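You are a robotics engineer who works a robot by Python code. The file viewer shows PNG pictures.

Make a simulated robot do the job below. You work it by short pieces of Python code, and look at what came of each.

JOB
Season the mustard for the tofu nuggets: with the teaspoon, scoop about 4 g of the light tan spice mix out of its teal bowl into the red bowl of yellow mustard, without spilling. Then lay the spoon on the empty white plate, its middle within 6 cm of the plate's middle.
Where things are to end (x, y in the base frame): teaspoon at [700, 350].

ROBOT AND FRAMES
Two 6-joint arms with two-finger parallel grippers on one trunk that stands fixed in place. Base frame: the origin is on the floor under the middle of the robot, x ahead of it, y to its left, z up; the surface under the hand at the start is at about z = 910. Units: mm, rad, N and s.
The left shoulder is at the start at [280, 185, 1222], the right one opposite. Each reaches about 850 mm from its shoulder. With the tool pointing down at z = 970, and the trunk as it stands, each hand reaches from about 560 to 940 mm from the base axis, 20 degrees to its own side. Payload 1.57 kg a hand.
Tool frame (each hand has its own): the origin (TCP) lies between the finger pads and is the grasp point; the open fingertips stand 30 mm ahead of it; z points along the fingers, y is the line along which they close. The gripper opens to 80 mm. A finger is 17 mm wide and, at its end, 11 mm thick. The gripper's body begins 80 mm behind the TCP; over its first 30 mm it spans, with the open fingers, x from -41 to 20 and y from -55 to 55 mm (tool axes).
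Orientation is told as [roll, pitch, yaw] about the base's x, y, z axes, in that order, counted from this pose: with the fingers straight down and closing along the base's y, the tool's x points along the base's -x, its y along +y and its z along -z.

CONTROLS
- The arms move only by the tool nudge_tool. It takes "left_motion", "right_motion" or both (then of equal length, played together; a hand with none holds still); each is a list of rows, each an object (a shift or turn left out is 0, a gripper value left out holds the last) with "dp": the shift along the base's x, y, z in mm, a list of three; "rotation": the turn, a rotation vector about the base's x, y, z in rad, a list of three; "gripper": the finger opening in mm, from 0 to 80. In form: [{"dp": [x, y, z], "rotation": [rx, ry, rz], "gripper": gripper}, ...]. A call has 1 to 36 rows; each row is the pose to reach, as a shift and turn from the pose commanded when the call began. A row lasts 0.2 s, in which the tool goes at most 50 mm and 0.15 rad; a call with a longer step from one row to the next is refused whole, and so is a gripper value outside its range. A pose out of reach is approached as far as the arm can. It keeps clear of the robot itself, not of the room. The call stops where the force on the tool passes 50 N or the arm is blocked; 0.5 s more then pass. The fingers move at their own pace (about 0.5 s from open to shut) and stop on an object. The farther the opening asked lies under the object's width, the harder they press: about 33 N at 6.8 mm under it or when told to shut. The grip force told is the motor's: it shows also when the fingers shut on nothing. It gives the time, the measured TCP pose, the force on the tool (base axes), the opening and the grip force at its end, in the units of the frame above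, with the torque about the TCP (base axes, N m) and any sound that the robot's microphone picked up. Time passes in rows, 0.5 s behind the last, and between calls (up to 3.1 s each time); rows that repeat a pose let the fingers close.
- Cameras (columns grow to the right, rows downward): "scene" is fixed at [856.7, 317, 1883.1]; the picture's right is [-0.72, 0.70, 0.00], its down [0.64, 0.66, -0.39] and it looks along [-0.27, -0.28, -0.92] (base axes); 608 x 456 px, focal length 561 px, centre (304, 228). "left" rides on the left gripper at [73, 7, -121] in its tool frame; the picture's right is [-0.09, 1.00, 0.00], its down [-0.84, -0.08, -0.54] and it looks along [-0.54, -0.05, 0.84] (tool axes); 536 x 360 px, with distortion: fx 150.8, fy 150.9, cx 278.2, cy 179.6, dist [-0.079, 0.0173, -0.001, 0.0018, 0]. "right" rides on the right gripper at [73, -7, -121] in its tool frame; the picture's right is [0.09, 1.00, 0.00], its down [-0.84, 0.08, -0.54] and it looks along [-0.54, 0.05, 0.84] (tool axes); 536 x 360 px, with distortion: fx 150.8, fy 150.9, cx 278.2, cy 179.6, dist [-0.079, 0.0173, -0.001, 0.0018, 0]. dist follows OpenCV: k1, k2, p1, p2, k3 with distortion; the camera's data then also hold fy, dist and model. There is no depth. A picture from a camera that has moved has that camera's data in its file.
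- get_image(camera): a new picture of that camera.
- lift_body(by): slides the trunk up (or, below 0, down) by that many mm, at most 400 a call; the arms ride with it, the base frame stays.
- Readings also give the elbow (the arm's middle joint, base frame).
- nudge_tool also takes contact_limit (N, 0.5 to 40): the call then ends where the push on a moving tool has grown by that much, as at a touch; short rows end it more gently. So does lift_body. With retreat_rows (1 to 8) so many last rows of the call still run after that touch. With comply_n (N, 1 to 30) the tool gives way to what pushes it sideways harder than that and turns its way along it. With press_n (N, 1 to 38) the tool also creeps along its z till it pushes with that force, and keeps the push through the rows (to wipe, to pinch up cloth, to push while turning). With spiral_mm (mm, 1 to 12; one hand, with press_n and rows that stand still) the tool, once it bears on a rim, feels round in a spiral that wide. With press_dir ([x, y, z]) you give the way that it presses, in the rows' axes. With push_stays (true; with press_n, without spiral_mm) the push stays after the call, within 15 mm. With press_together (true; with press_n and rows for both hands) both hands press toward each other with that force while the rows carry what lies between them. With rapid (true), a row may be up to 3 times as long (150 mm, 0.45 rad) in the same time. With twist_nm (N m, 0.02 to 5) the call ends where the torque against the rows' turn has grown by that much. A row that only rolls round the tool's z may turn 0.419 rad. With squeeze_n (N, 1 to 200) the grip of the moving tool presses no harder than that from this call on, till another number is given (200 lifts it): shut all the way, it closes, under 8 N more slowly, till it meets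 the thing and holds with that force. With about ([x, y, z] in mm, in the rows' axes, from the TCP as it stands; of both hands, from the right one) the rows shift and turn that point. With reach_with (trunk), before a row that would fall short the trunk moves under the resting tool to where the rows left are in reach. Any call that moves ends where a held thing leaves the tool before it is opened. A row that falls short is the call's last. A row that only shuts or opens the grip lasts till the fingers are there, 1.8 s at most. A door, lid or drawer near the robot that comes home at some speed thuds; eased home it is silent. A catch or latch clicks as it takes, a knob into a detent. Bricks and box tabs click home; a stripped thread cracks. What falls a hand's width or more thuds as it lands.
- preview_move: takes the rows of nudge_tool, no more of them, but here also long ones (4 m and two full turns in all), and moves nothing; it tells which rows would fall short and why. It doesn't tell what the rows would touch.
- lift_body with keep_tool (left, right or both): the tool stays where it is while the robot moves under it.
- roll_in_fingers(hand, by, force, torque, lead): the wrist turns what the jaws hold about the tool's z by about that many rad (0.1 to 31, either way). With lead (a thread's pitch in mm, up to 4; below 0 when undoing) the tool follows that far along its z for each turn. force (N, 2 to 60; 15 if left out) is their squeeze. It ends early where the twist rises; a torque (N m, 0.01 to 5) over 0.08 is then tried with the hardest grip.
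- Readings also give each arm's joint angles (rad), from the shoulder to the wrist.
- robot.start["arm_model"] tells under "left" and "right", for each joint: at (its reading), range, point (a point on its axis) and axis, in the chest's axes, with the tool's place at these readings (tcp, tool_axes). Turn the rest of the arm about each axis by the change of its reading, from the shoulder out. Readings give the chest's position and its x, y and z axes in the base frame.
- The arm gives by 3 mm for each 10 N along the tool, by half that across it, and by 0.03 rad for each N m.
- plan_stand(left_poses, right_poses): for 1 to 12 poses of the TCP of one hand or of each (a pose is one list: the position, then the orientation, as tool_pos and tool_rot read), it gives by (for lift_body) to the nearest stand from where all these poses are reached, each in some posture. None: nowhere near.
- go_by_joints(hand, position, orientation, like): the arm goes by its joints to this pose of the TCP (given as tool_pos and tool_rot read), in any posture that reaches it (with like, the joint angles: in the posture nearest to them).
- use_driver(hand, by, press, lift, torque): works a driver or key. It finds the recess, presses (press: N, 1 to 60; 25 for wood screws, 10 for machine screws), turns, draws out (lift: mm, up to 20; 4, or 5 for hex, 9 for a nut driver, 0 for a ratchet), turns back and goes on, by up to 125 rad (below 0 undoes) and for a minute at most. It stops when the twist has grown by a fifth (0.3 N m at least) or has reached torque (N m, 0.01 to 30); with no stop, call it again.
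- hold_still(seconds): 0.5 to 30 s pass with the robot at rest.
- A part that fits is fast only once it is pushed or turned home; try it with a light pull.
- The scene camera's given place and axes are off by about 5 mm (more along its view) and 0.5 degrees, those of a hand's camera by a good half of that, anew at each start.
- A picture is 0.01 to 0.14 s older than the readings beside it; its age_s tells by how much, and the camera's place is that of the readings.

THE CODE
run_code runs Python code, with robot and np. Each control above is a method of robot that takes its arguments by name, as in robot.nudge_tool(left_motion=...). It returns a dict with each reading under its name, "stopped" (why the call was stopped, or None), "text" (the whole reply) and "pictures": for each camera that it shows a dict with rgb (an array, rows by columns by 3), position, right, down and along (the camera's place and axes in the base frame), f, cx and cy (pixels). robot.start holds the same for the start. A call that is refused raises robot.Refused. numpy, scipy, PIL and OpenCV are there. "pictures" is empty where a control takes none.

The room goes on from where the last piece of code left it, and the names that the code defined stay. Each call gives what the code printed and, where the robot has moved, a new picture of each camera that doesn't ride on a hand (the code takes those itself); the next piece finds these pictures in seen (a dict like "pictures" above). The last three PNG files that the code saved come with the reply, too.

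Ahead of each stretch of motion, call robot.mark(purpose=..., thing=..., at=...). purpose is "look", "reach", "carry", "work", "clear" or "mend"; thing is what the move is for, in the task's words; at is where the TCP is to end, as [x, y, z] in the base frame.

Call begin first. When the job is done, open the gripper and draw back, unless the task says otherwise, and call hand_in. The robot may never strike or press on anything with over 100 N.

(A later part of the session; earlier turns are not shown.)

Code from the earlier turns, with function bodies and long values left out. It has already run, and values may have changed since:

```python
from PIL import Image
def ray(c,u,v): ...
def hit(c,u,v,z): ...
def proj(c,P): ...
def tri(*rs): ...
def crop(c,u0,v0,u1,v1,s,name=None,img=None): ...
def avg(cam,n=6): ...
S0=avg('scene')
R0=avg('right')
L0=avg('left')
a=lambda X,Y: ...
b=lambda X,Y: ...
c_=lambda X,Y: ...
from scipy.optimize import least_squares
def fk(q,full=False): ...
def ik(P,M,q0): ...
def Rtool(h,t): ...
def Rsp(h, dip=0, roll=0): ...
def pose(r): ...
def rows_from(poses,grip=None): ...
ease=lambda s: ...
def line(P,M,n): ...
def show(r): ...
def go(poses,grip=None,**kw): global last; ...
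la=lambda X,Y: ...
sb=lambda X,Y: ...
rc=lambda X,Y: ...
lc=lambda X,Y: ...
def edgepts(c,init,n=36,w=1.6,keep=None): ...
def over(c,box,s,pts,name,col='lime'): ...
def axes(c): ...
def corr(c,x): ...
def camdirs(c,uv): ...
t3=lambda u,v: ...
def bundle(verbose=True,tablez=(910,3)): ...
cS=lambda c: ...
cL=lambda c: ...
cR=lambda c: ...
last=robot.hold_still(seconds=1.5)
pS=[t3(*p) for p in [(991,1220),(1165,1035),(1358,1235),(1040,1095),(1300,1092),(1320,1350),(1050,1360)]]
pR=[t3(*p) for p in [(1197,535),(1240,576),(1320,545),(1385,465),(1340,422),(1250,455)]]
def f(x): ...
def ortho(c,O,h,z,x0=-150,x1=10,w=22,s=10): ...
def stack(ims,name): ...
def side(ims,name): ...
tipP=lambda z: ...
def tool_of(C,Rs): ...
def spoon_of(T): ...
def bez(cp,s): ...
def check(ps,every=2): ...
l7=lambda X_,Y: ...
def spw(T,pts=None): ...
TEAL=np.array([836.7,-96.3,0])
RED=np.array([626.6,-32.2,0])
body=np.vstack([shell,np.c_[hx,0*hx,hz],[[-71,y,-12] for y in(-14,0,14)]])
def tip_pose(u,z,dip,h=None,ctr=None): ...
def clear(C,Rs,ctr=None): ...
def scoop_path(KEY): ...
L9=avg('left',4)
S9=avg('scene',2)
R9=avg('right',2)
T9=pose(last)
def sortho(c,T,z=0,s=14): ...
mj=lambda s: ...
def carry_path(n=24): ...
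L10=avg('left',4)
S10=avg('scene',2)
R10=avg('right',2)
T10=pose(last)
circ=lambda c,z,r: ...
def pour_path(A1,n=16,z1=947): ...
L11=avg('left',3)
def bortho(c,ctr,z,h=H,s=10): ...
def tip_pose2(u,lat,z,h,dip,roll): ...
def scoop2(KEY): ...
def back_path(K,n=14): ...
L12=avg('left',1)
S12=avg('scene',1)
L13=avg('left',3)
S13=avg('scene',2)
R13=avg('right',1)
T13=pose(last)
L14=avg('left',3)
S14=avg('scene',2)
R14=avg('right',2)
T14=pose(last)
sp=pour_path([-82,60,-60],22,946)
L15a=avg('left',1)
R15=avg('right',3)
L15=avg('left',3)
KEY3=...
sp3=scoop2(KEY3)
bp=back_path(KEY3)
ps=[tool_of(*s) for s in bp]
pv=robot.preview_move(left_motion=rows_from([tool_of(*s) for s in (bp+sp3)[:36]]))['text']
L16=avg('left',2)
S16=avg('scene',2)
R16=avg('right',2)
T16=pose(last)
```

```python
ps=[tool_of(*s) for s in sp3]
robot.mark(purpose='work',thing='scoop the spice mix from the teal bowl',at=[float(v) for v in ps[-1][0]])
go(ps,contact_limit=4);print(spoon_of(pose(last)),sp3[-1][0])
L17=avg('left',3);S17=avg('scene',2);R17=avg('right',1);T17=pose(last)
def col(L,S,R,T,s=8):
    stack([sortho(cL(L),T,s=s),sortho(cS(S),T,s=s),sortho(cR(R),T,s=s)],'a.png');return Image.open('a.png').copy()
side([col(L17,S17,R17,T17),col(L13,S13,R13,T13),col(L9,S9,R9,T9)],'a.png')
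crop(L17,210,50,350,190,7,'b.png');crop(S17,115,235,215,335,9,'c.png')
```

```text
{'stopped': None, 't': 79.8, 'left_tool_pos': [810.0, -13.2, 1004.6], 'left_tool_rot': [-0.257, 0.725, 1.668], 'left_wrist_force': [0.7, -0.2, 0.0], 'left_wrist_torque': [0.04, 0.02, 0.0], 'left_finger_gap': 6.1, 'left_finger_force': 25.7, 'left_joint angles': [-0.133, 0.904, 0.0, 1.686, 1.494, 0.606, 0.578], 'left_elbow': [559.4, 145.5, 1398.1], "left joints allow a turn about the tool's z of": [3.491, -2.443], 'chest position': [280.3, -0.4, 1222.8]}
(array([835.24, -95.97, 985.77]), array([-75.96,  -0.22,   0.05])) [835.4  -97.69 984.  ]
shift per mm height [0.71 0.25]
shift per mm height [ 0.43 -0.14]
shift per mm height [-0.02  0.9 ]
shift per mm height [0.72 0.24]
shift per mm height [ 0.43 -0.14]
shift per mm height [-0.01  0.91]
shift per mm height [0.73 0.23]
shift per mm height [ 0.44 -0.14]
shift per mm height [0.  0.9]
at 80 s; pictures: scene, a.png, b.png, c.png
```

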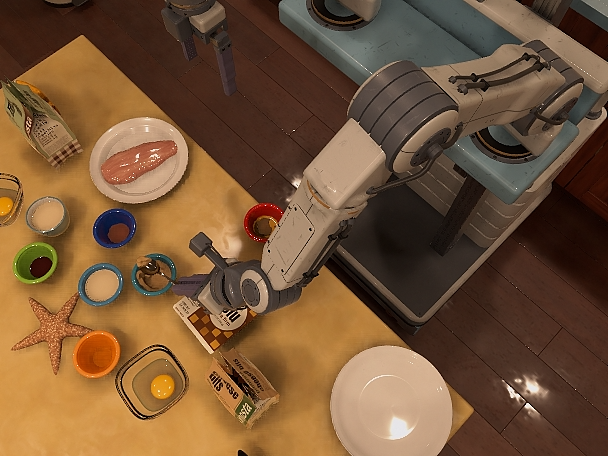

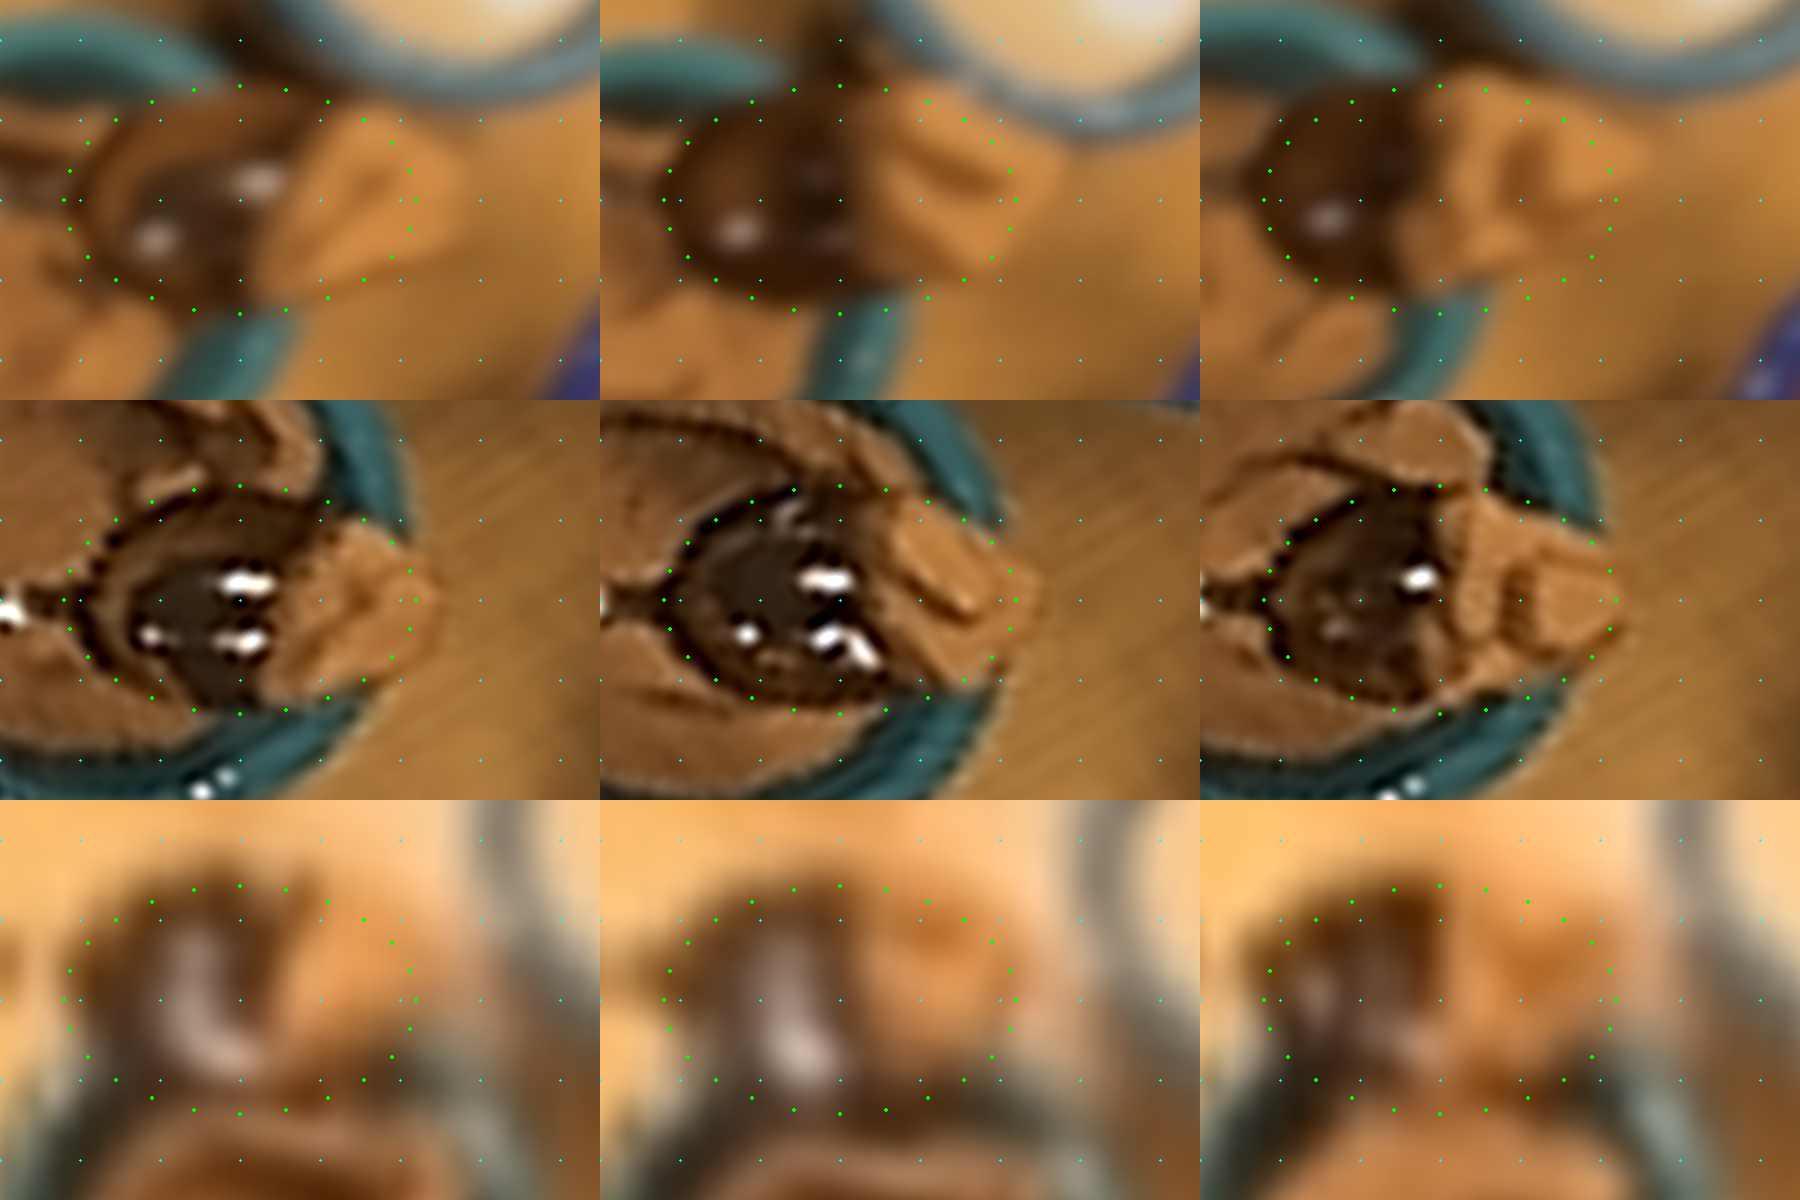

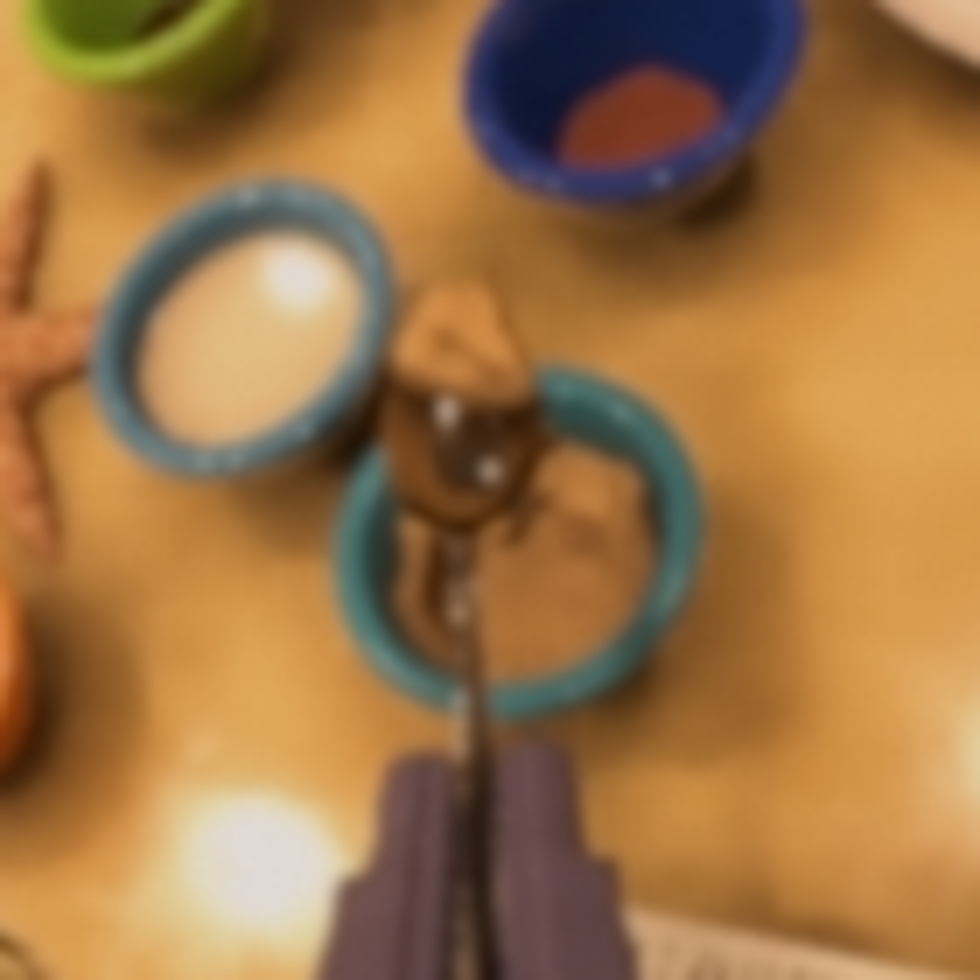

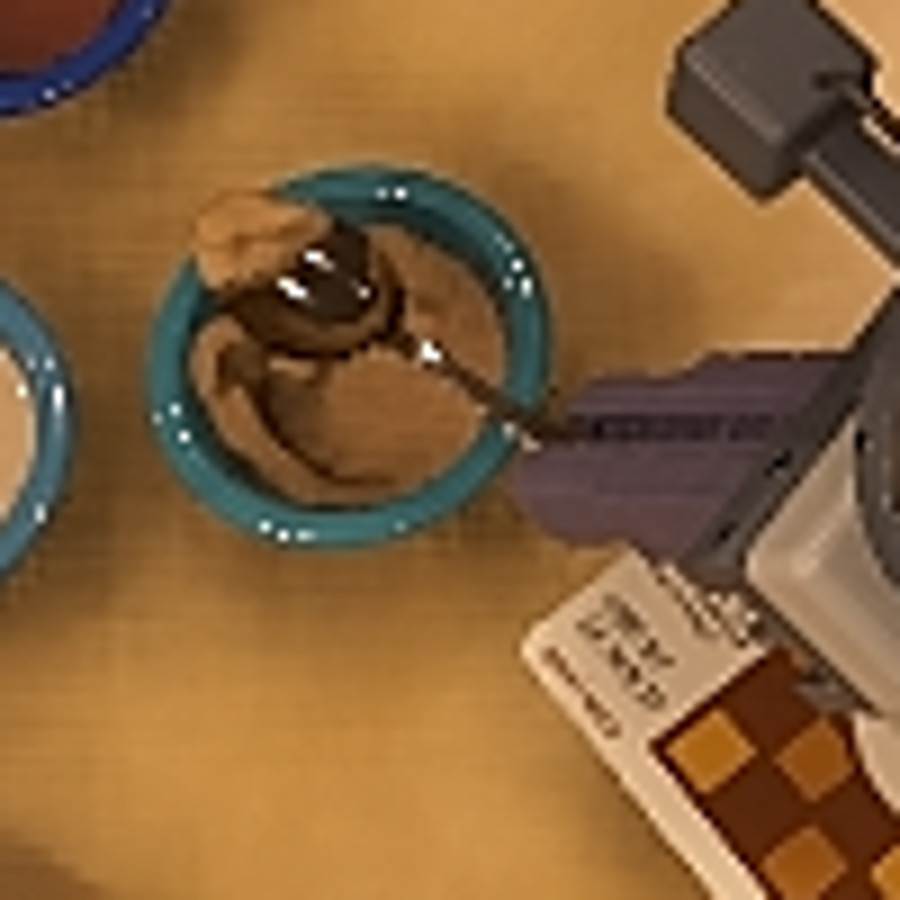

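```python
sp=carry_path(22);ps=[tool_of(*s) for s in sp]
robot.mark(purpose='carry',thing='spoonful of spice mix to the red bowl of mustard',at=[float(v) for v in ps[-1][0]])
go(ps);print(spoon_of(pose(last)),sp[-1][0])
L18=avg('left',3);S18=avg('scene',2);R18=avg('right',2);T18=pose(last)
side([col(L18,S18,R18,T18),col(L14,S14,R14,T14),col(L10,S10,R10,T10)],'a.png')
crop(S18,120,180,320,310,8,'b.png');side([bortho(cS(S18),TEAL,933.4),bortho(cR(R18),TEAL,933.4)],'c.png')
```

```text
{'stopped': None, 't': 84.7, 'left_tool_pos': [606.5, 66.5, 988.9], 'left_tool_rot': [-0.258, 0.721, 1.56], 'left_wrist_force': [-0.6, -0.2, 0.7], 'left_wrist_torque': [0.04, -0.02, -0.01], 'left_finger_gap': 6.1, 'left_finger_force': 25.4, 'left_joint angles': [0.093, 0.724, 0.0, 2.447, 1.878, 0.766, -0.325], 'left_elbow': [524.9, 208.4, 1444.0], "left joints allow a turn about the tool's z of": [2.618, -3.316], 'chest position': [280.2, -0.4, 1222.8]}
(array([622.74, -18.42, 969.74]), array([-82.11,   0.  ,   0.12])) [624.51 -17.35 970.  ]
shift per mm height [0.72 0.26]
shift per mm height [ 0.33 -0.31]
shift per mm height [-0.39  0.34]
shift per mm height [0.72 0.24]
shift per mm height [ 0.33 -0.31]
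shift per mm height [-0.38  0.34]
shift per mm height [0.72 0.25]
shift per mm height [ 0.33 -0.31]
shift per mm height [-0.39  0.35]
shift [ 0.41 -0.14]
shift [-0.    0.79]
at 85 s; pictures: scene, a.png, b.png, c.png
```

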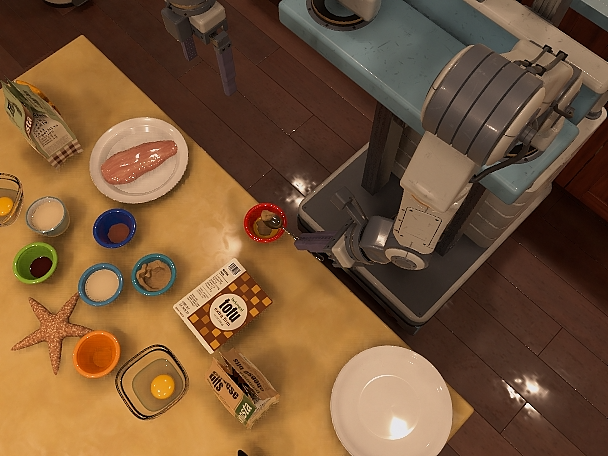

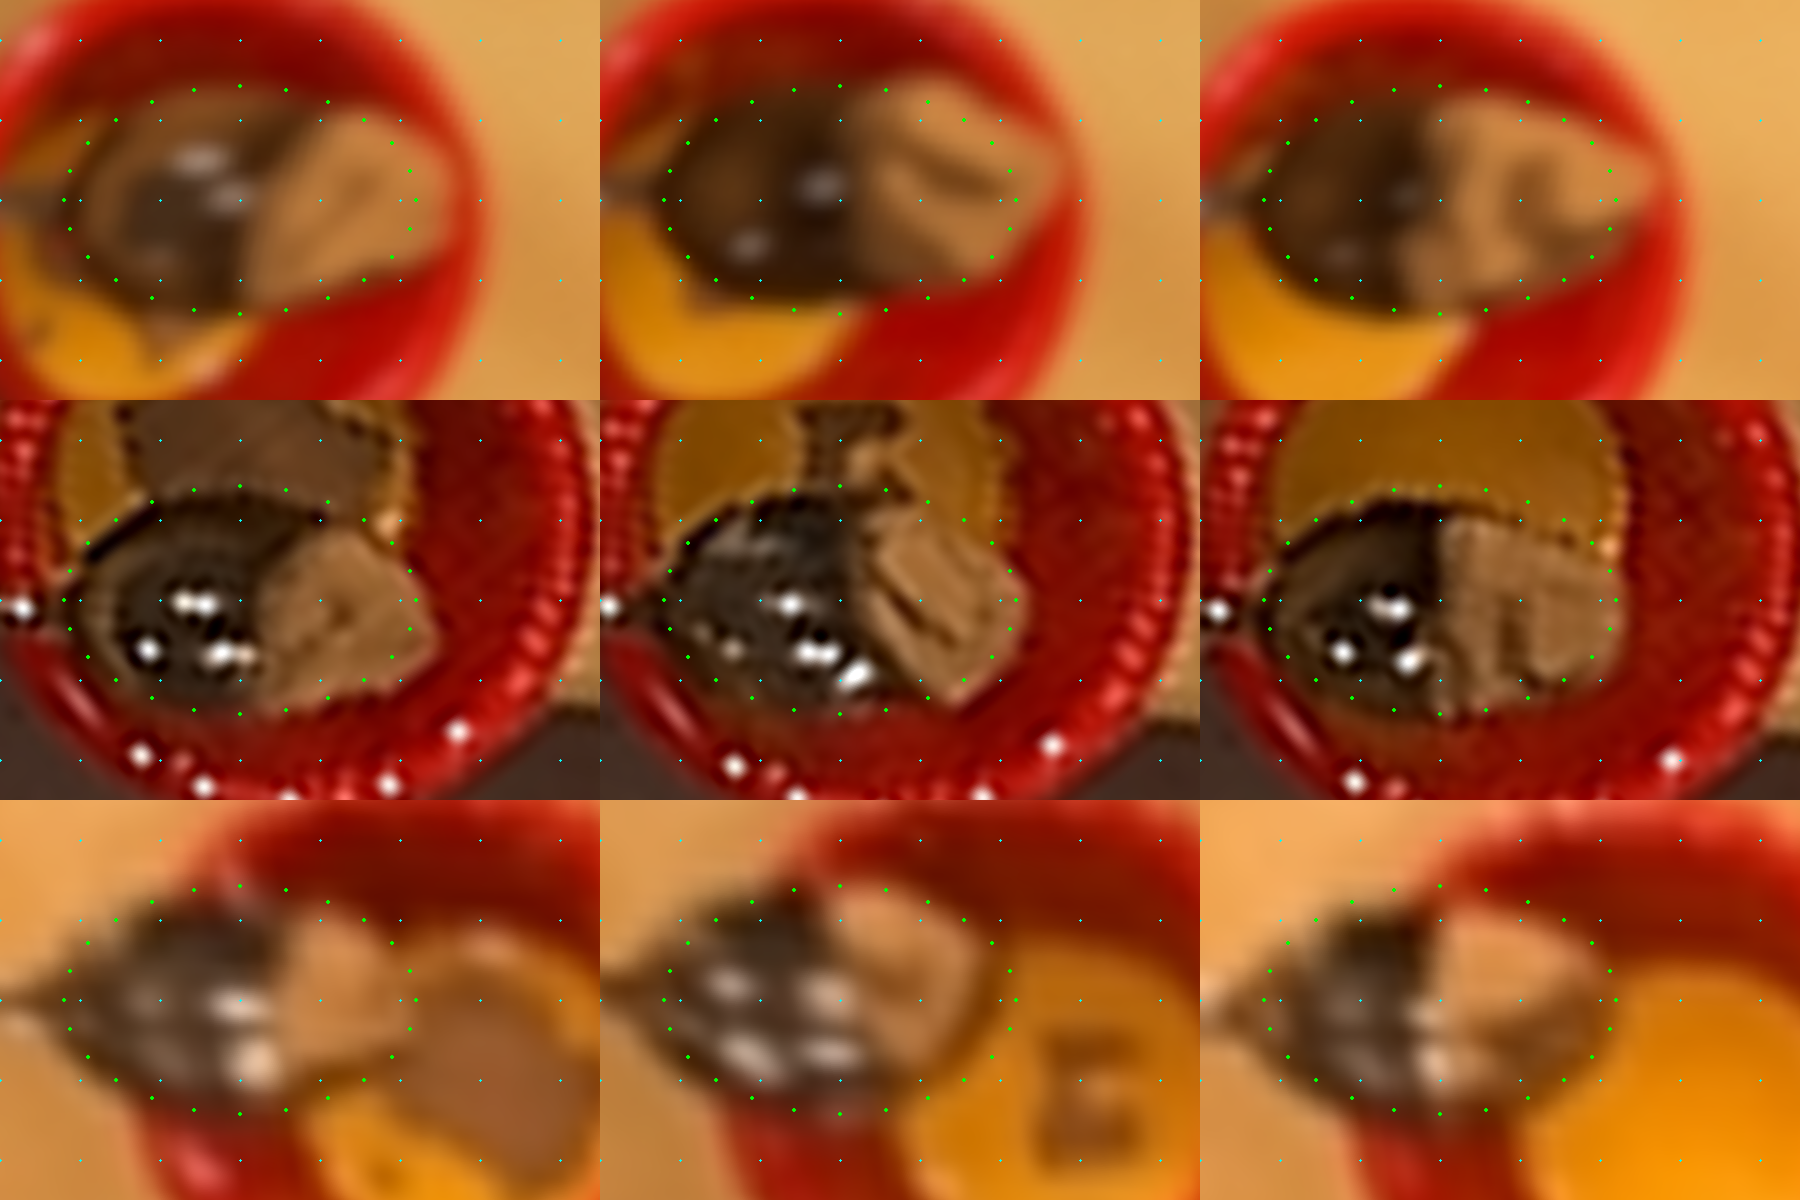

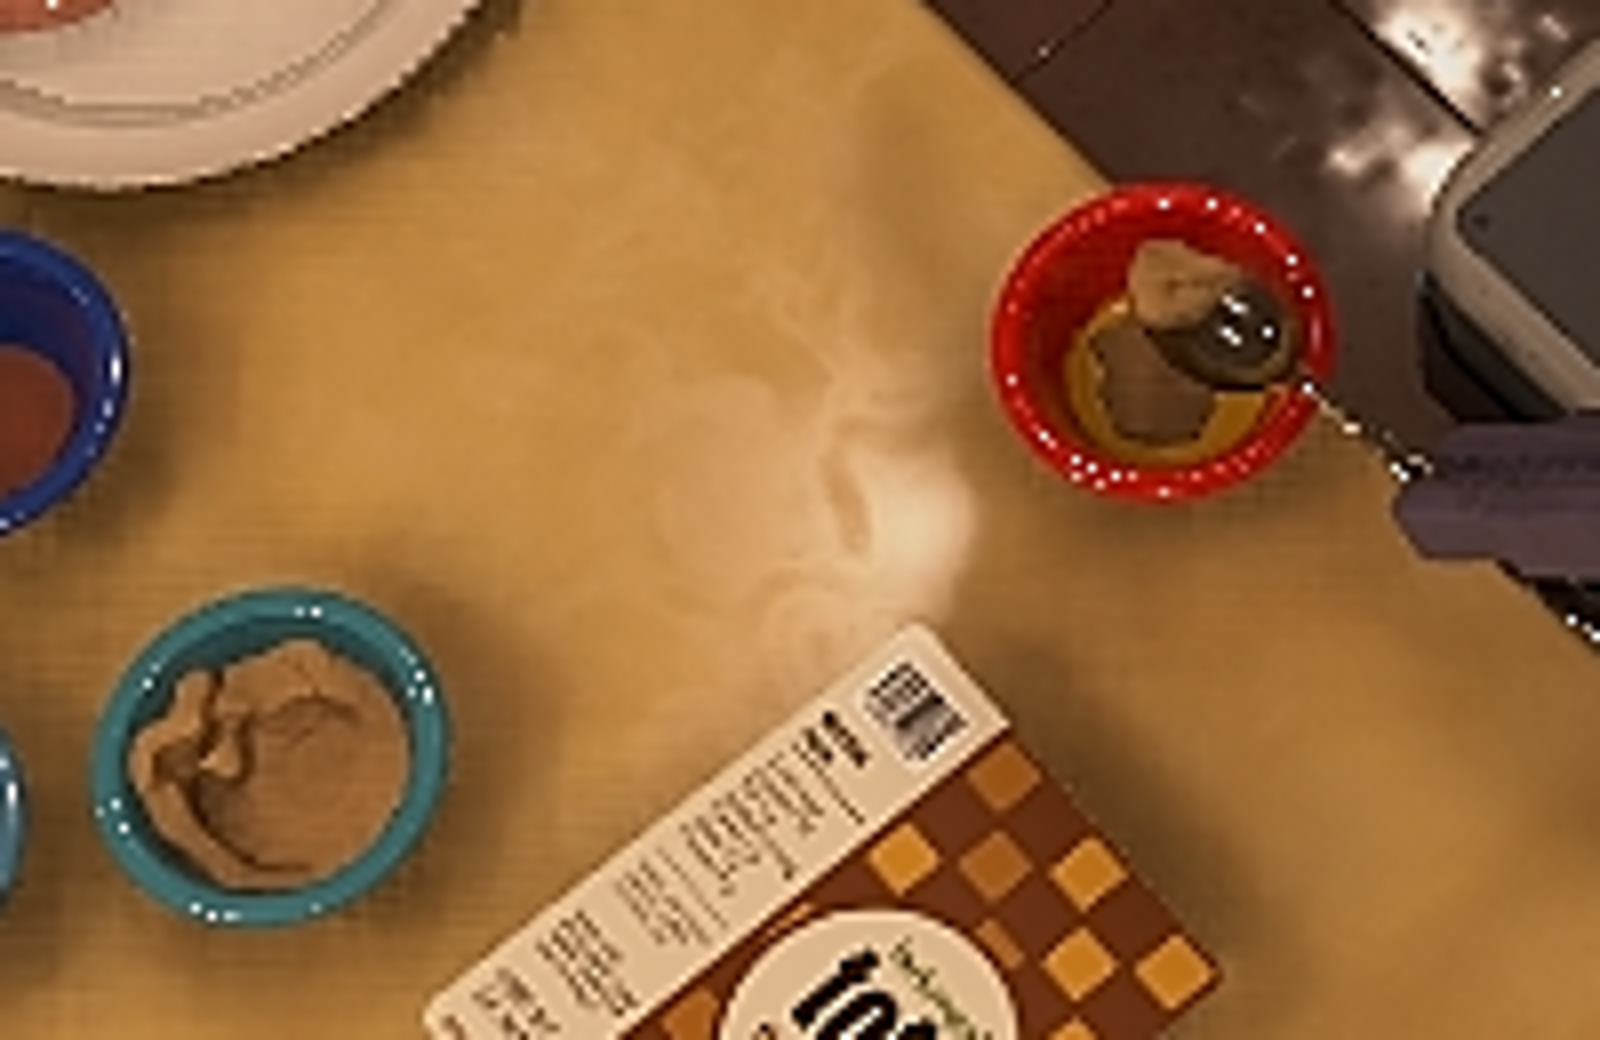

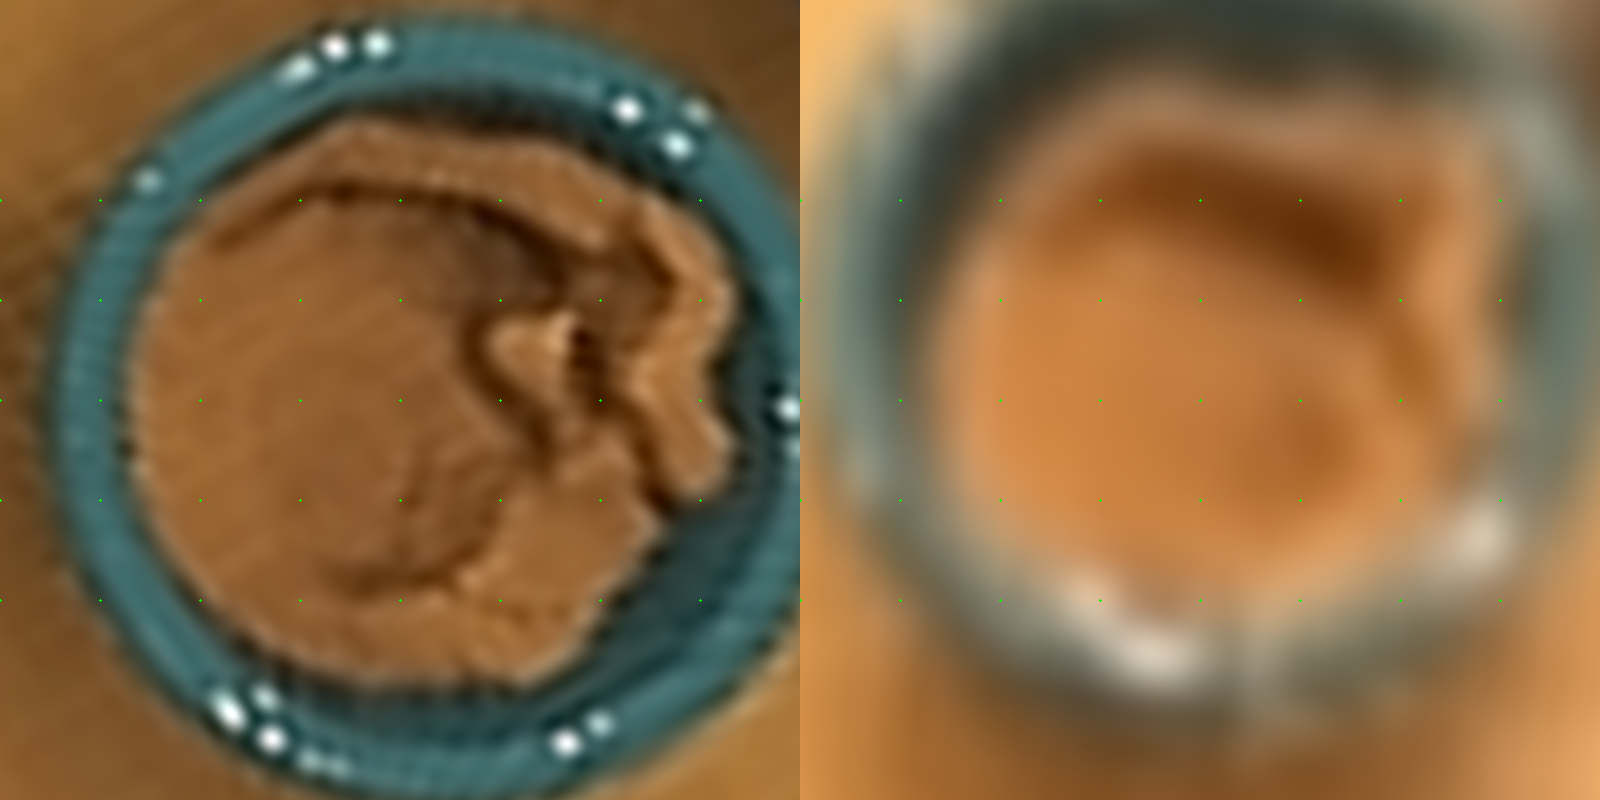

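```python
sp=pour_path([-82,60,-60],22,947);ps=[tool_of(*s) for s in sp]
assert min(clear(*s,ctr=RED)[0] for s in sp)>8
robot.mark(purpose='work',thing='tip the spice mix into the red bowl of mustard',at=[float(v) for v in ps[-1][0]])
go(ps);print(spoon_of(pose(last)),sp[-1][0])
S19=avg('scene',2);R19=avg('right',2);L19=avg('left',2);T19=pose(last)
crop(L19,200,40,360,190,7,'a.png');crop(S19,315,330,475,456,8,'b.png');crop(R19,385,125,480,205,12,'c.png')
s=least_squares(lambda x:[np.linalg.norm(hit(c,*p,x[2])[:2]-x[:2])-x[3] for c,pp in[(cS(S0),pS),(cR(R0),pR),(cL(L0),[t3(840,515),t3(945,413),t3(925,583),t3(1035,490),t3(875,440),t3(870,565)])] for p in pp],[695,350,925,100]);print('plate',s.x,s.fun)
```

```text
{'stopped': None, 't': 89.6, 'left_tool_pos': [632.6, 9.9, 1039.0], 'left_tool_rot': [0.41, -0.447, 2.321], 'left_wrist_force': [-0.3, 0.2, 0.2], 'left_wrist_torque': [0.02, -0.04, 0.0], 'left_finger_gap': 6.1, 'left_finger_force': 26.1, 'left_joint angles': [-0.36, 0.883, 0.0, 1.457, 0.185, 1.375, 2.686], 'left_elbow': [540.7, 87.4, 1401.0], "left joints allow a turn about the tool's z of": [5.585, -0.175], 'chest position': [280.3, -0.4, 1222.8]}
(array([622.54, -23.44, 957.58]), array([-82.22,  59.99, -60.37])) [621.39 -23.84 959.12]
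plate [697.57 348.63 929.23  99.09] [ 1.21  0.88  0.45 -1.51  1.75 -0.03  1.5  -0.4   1.58 -4.7   2.33 -1.03
 -2.34  1.49 -0.64 -0.4   0.42 -0.34 -0.21]
at 90 s; pictures: scene, a.png, b.png, c.png
```

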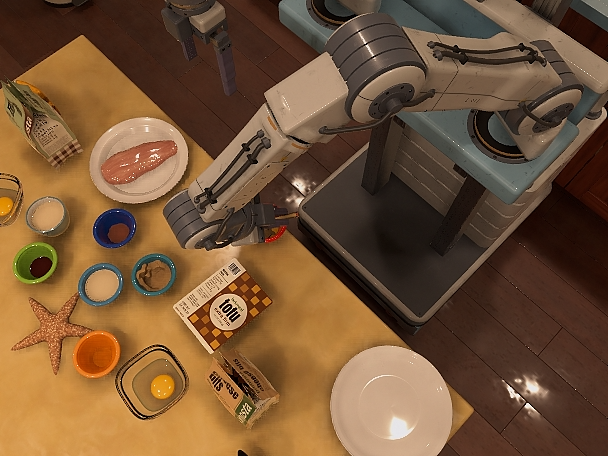

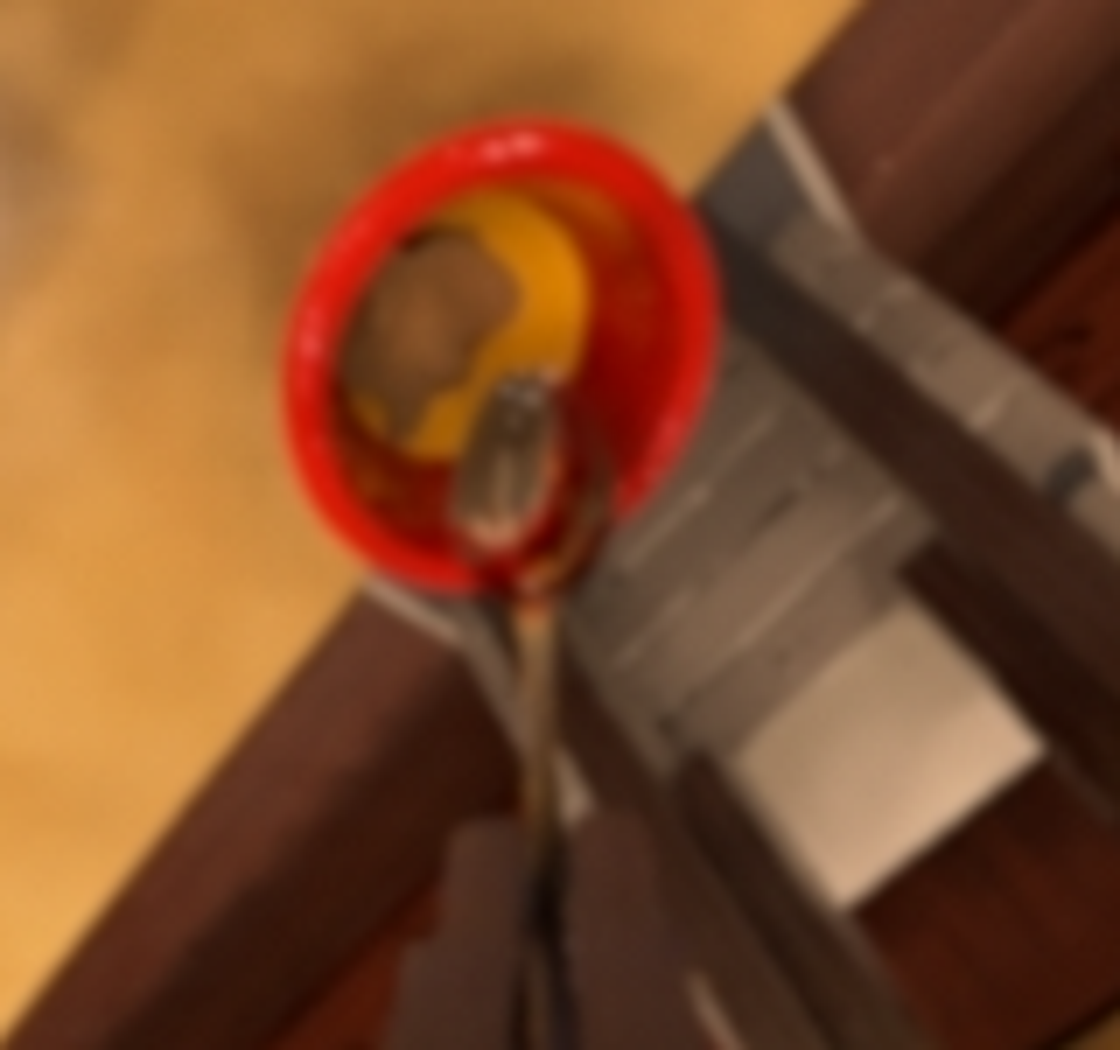

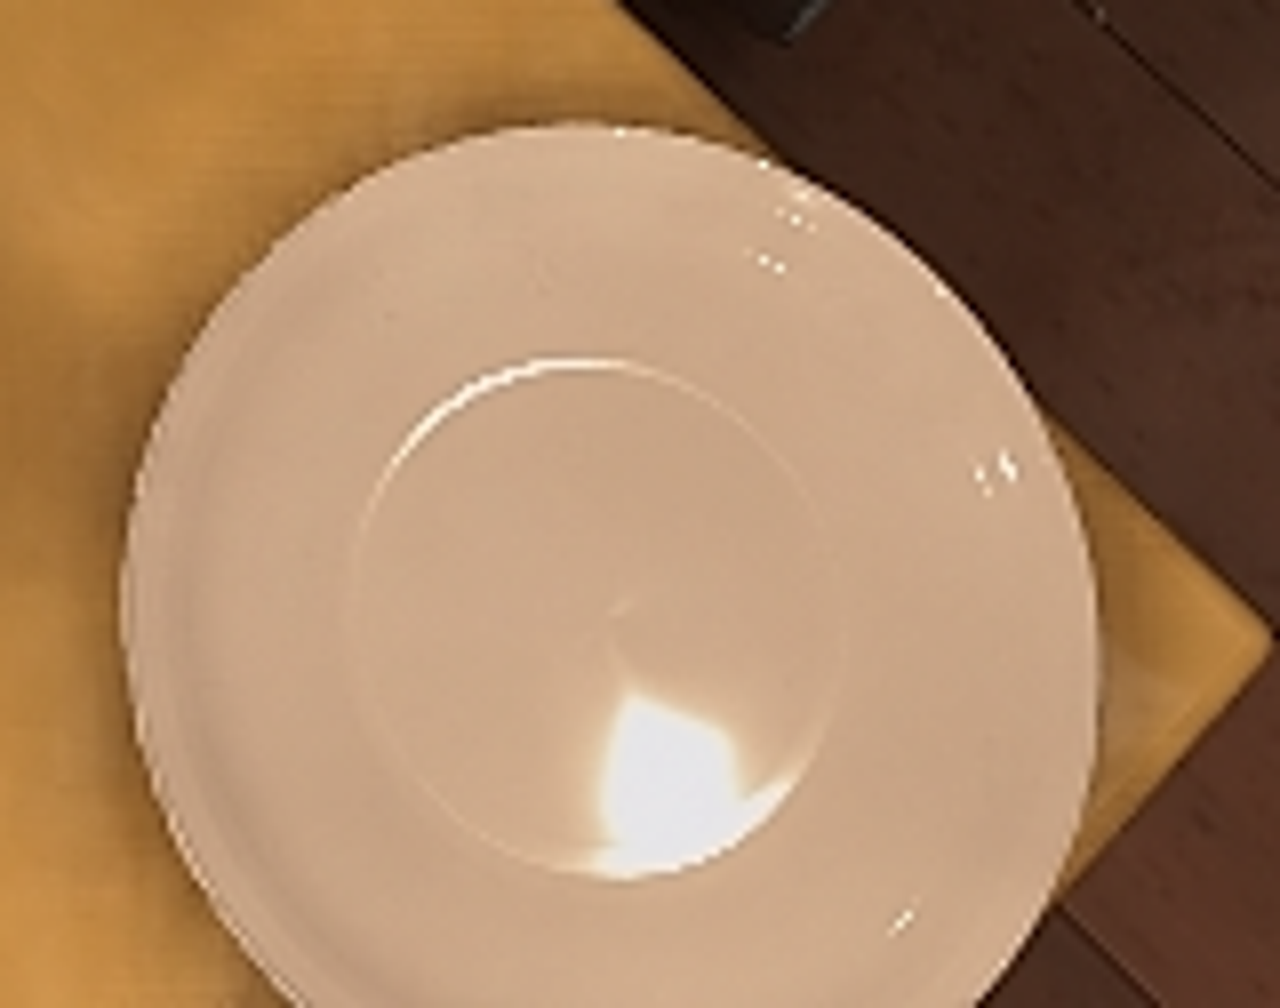

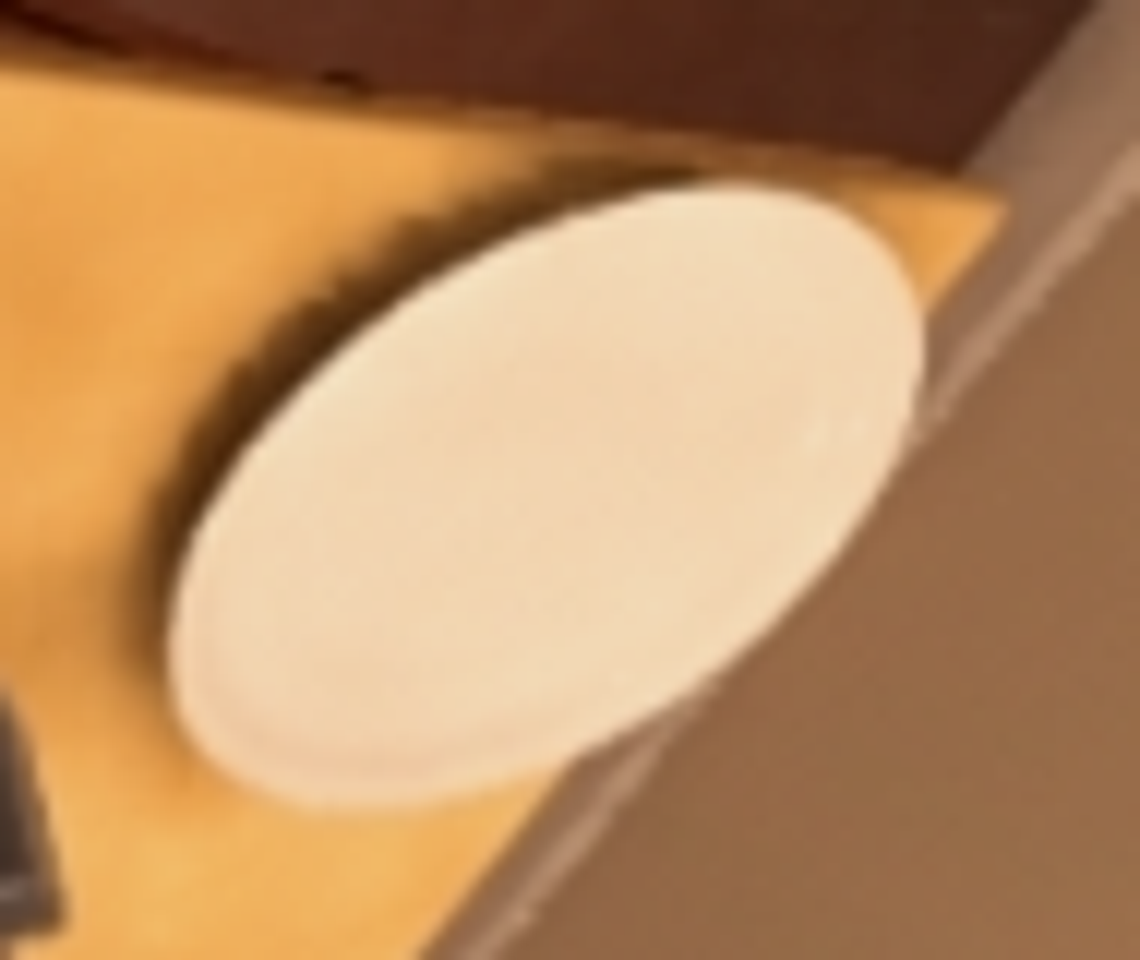

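```python
PL=np.array([698.5,349,0]);A1=np.array([-82,4.5,-7.]);C1=PL+Rsp(-82)@[43,0,936]
C0,A0=spoon_of(pose(last))
sp=[(bez([C0,C0+[0,0,75],C1+[-25,-40,75],C1],ease(s)),Rsp(*(A0+(A1-A0)*ease(s)))) for s in np.linspace(0,1,20)[1:]]
ps=[tool_of(*s) for s in sp];check(ps,3)
print([(round(float(clear(*s,ctr=RED)[0])),round((s[0]+body@s[1].T)[:,2].min())) for s in sp])
pv=robot.preview_move(left_motion=rows_from(ps+[(ps[-1][0]-[0,0,18],ps[-1][1])]))['text'];assert 'every row' in pv,pv
assert min(clear(*s,ctr=RED)[0] for s in sp)>8
robot.mark(purpose='carry',thing='teaspoon onto the empty white plate',at=[float(v) for v in ps[-1][0]-[0,0,12]])
go(ps);print(spoon_of(pose(last)),sp[-1][0])
S20=avg('scene',2);R20=avg('right',2);L20=avg('left',1);T20=pose(last)
crop(L20,130,10,430,250,4,'a.png');side([bortho(cS(S20),RED,923.1),bortho(cR(R20),RED,923.1)],'b.png')
```

```text
0 [-0.36  0.88  0.    1.46  0.18  1.37  2.67] e 0.0 dq 0.01 step 1.7 0.011 tips [ 616.   11. 1016.] body [ 685.    9. 1119.] wrist [ 758.    7. 1227.] cam [ 741.  -45. 1113.]
3 [-0.32  0.78  0.    1.57  0.18  1.29  2.52] e 0.0 dq 0.07 step 12.0 0.064 tips [ 617.   27. 1032.] body [ 680.   30. 1140.] wrist [ 745.   33. 1253.] cam [ 730.  -29. 1142.]
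6 [-0.14  0.64  0.    1.75  0.18  1.14  2.15] e 0.0 dq 0.15 step 29.6 0.095 tips [ 628.   92. 1044.] body [ 675.  106. 1159.] wrist [ 725.  121. 1278.] cam [ 716.   43. 1178.]
9 [0.2  0.61 0.   1.83 0.26 0.99 1.57] e 0.0 dq 0.21 step 41.9 0.106 tips [ 649.  203. 1033.] body [ 676.  235. 1150.] wrist [ 704.  269. 1273.] cam [ 703.  173. 1189.]
12 [0.52 0.77 0.   1.7  0.43 0.98 0.99] e 0.0 dq 0.17 step 35.3 0.095 tips [673. 307. 997.] body [ 678.  360. 1110.] wrist [ 683.  415. 1228.] cam [ 690.  305. 1164.]
15 [0.69 0.97 0.   1.51 0.59 1.06 0.64] e 0.0 dq 0.09 step 18.6 0.064 tips [690. 360. 957.] body [ 678.  429. 1061.] wrist [ 665.  500. 1169.] cam [ 677.  382. 1123.]
18 [0.73 1.06 0.   1.44 0.66 1.09 0.53] e 0.0 dq 0.01 step 2.8 0.011 tips [695. 372. 939.] body [ 676.  446. 1037.] wrist [ 657.  523. 1140.] cam [ 672.  403. 1102.]
[(14, 939), (16, 944), (18, 952), (21, 961), (24, 969), (30, 977), (44, 984), (68, 988), (97, 989), (130, 988), (164, 984), (196, 977), (223, 969), (246, 960), (263, 950), (275, 941), (282, 934), (286, 929), (287, 927)]
{'stopped': None, 't': 94.3, 'left_tool_pos': [689.6, 389.4, 963.7], 'left_tool_rot': [-0.091, 0.653, 1.674], 'left_wrist_force': [0.0, 1.4, -0.1], 'left_wrist_torque': [0.05, 0.02, 0.0], 'left_finger_gap': 6.1, 'left_finger_force': 26.2, 'left_joint angles': [0.733, 1.051, 0.0, 1.45, 0.66, 1.087, 0.524], 'left_elbow': [504.3, 386.0, 1355.4], "left joints allow a turn about the tool's z of": [3.491, -2.443], 'chest position': [280.3, -0.4, 1222.8]}
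(array([703.49, 306.01, 937.34]), array([-81.94,   4.56,  -6.88])) [704.48 306.42 936.  ]
shift [ 0.29 -0.33]
shift [-0.27  0.34]
at 94 s; pictures: scene, a.png, b.png
```

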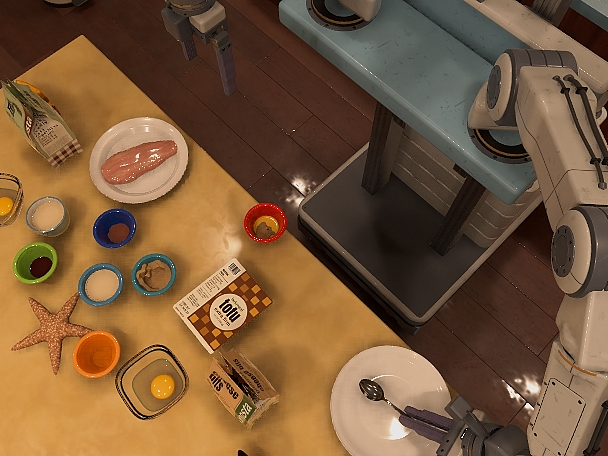

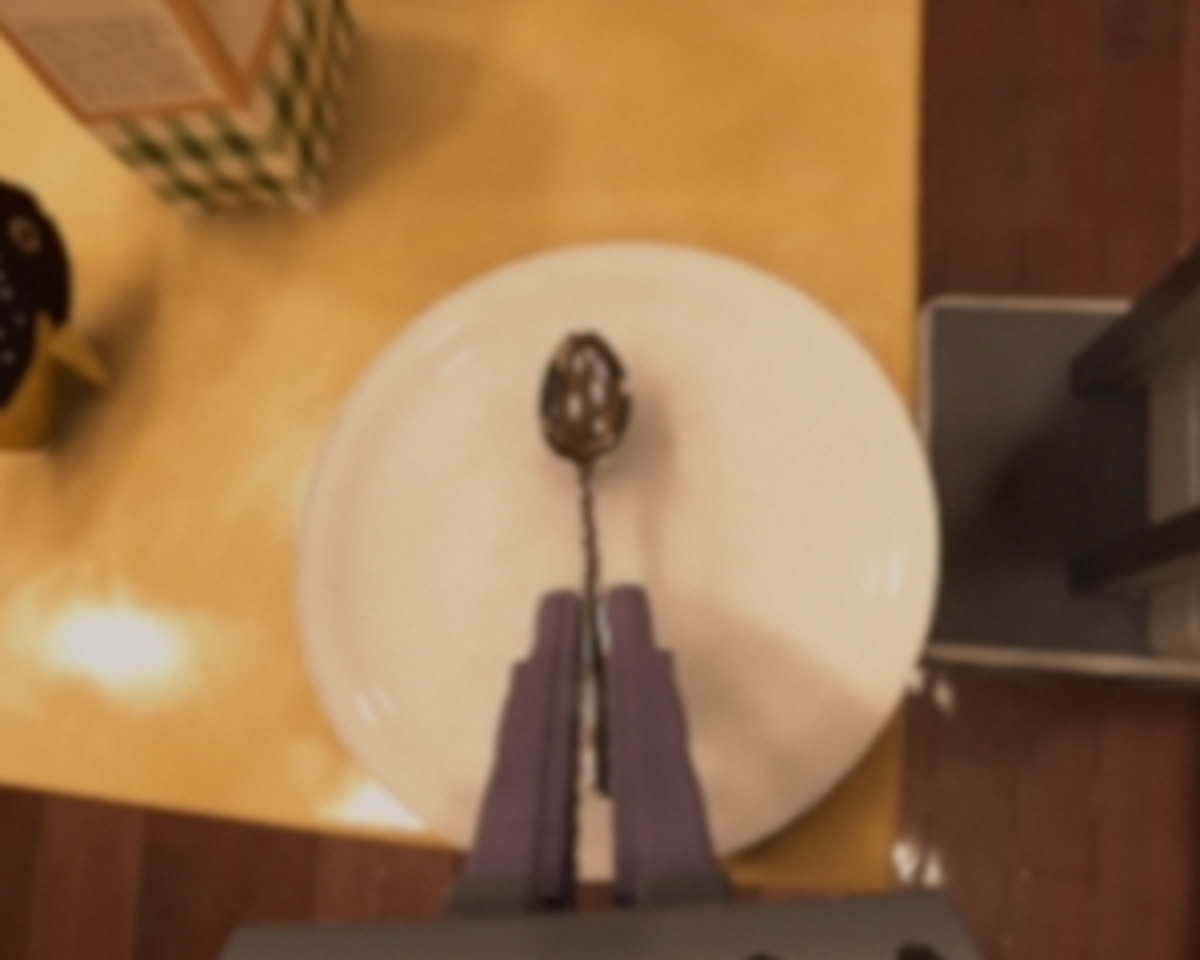

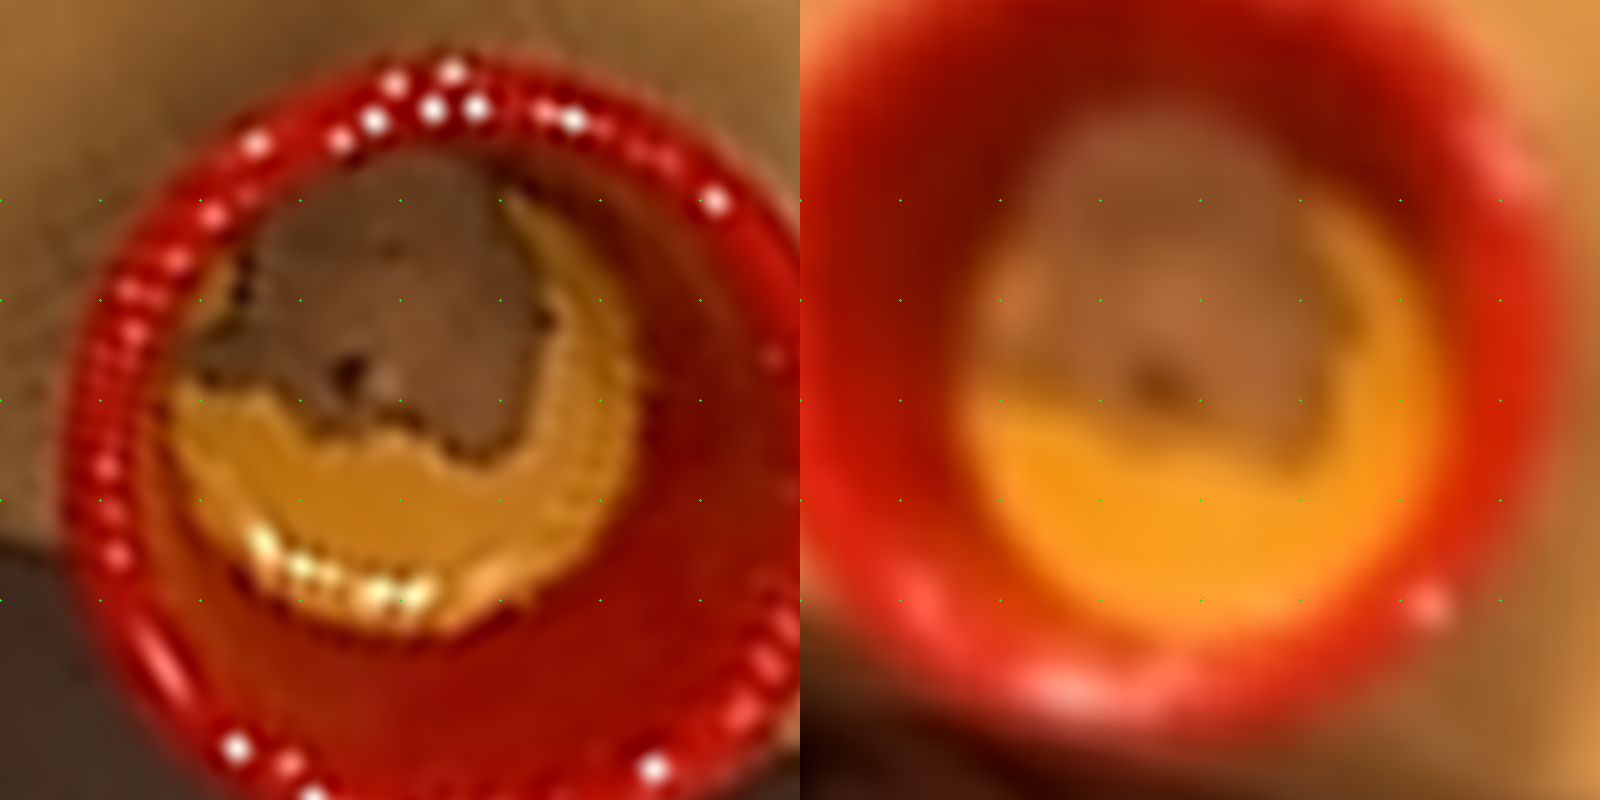

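```python
P,M=pose(last)
go([(P-[0,0,d],M) for d in [2,4.5,6.5,8]+list(np.arange(9,18.5,0.9))],contact_limit=2.2)
print(spoon_of(pose(last)));P,M=pose(last);print(P+30*M[:,2])
L21=avg('left',2);T21=pose(last);over(L21,(210,70,350,230),6,proj(cL(L21),spw(T21)),'a.png')
```

```text
{'stopped': "stopped in row 15 (left hand): the force on the tool changed by as much as was asked; the commanded pose now lies on the row's line, as far along as the tool got", 't': 97.8, 'left_tool_pos': [691.0, 388.4, 948.3], 'left_tool_rot': [-0.089, 0.655, 1.676], 'left_wrist_force': [-0.2, 0.2, 1.1], 'left_wrist_torque': [-0.03, -0.01, -0.03], 'left_finger_gap': 6.1, 'left_finger_force': 25.8, 'left_joint angles': [0.731, 1.087, 0.0, 1.435, 0.668, 1.072, 0.511], 'left_elbow': [509.4, 391.7, 1341.6], "left joints allow a turn about the tool's z of": [3.491, -2.443], 'chest position': [280.3, -0.4, 1222.7]}
(array([704.92, 304.96, 922.1 ]), array([-81.9 ,   4.45,  -6.98]))
[695.56 370.58 924.6 ]
at 98 s; pictures: scene, a.png
```

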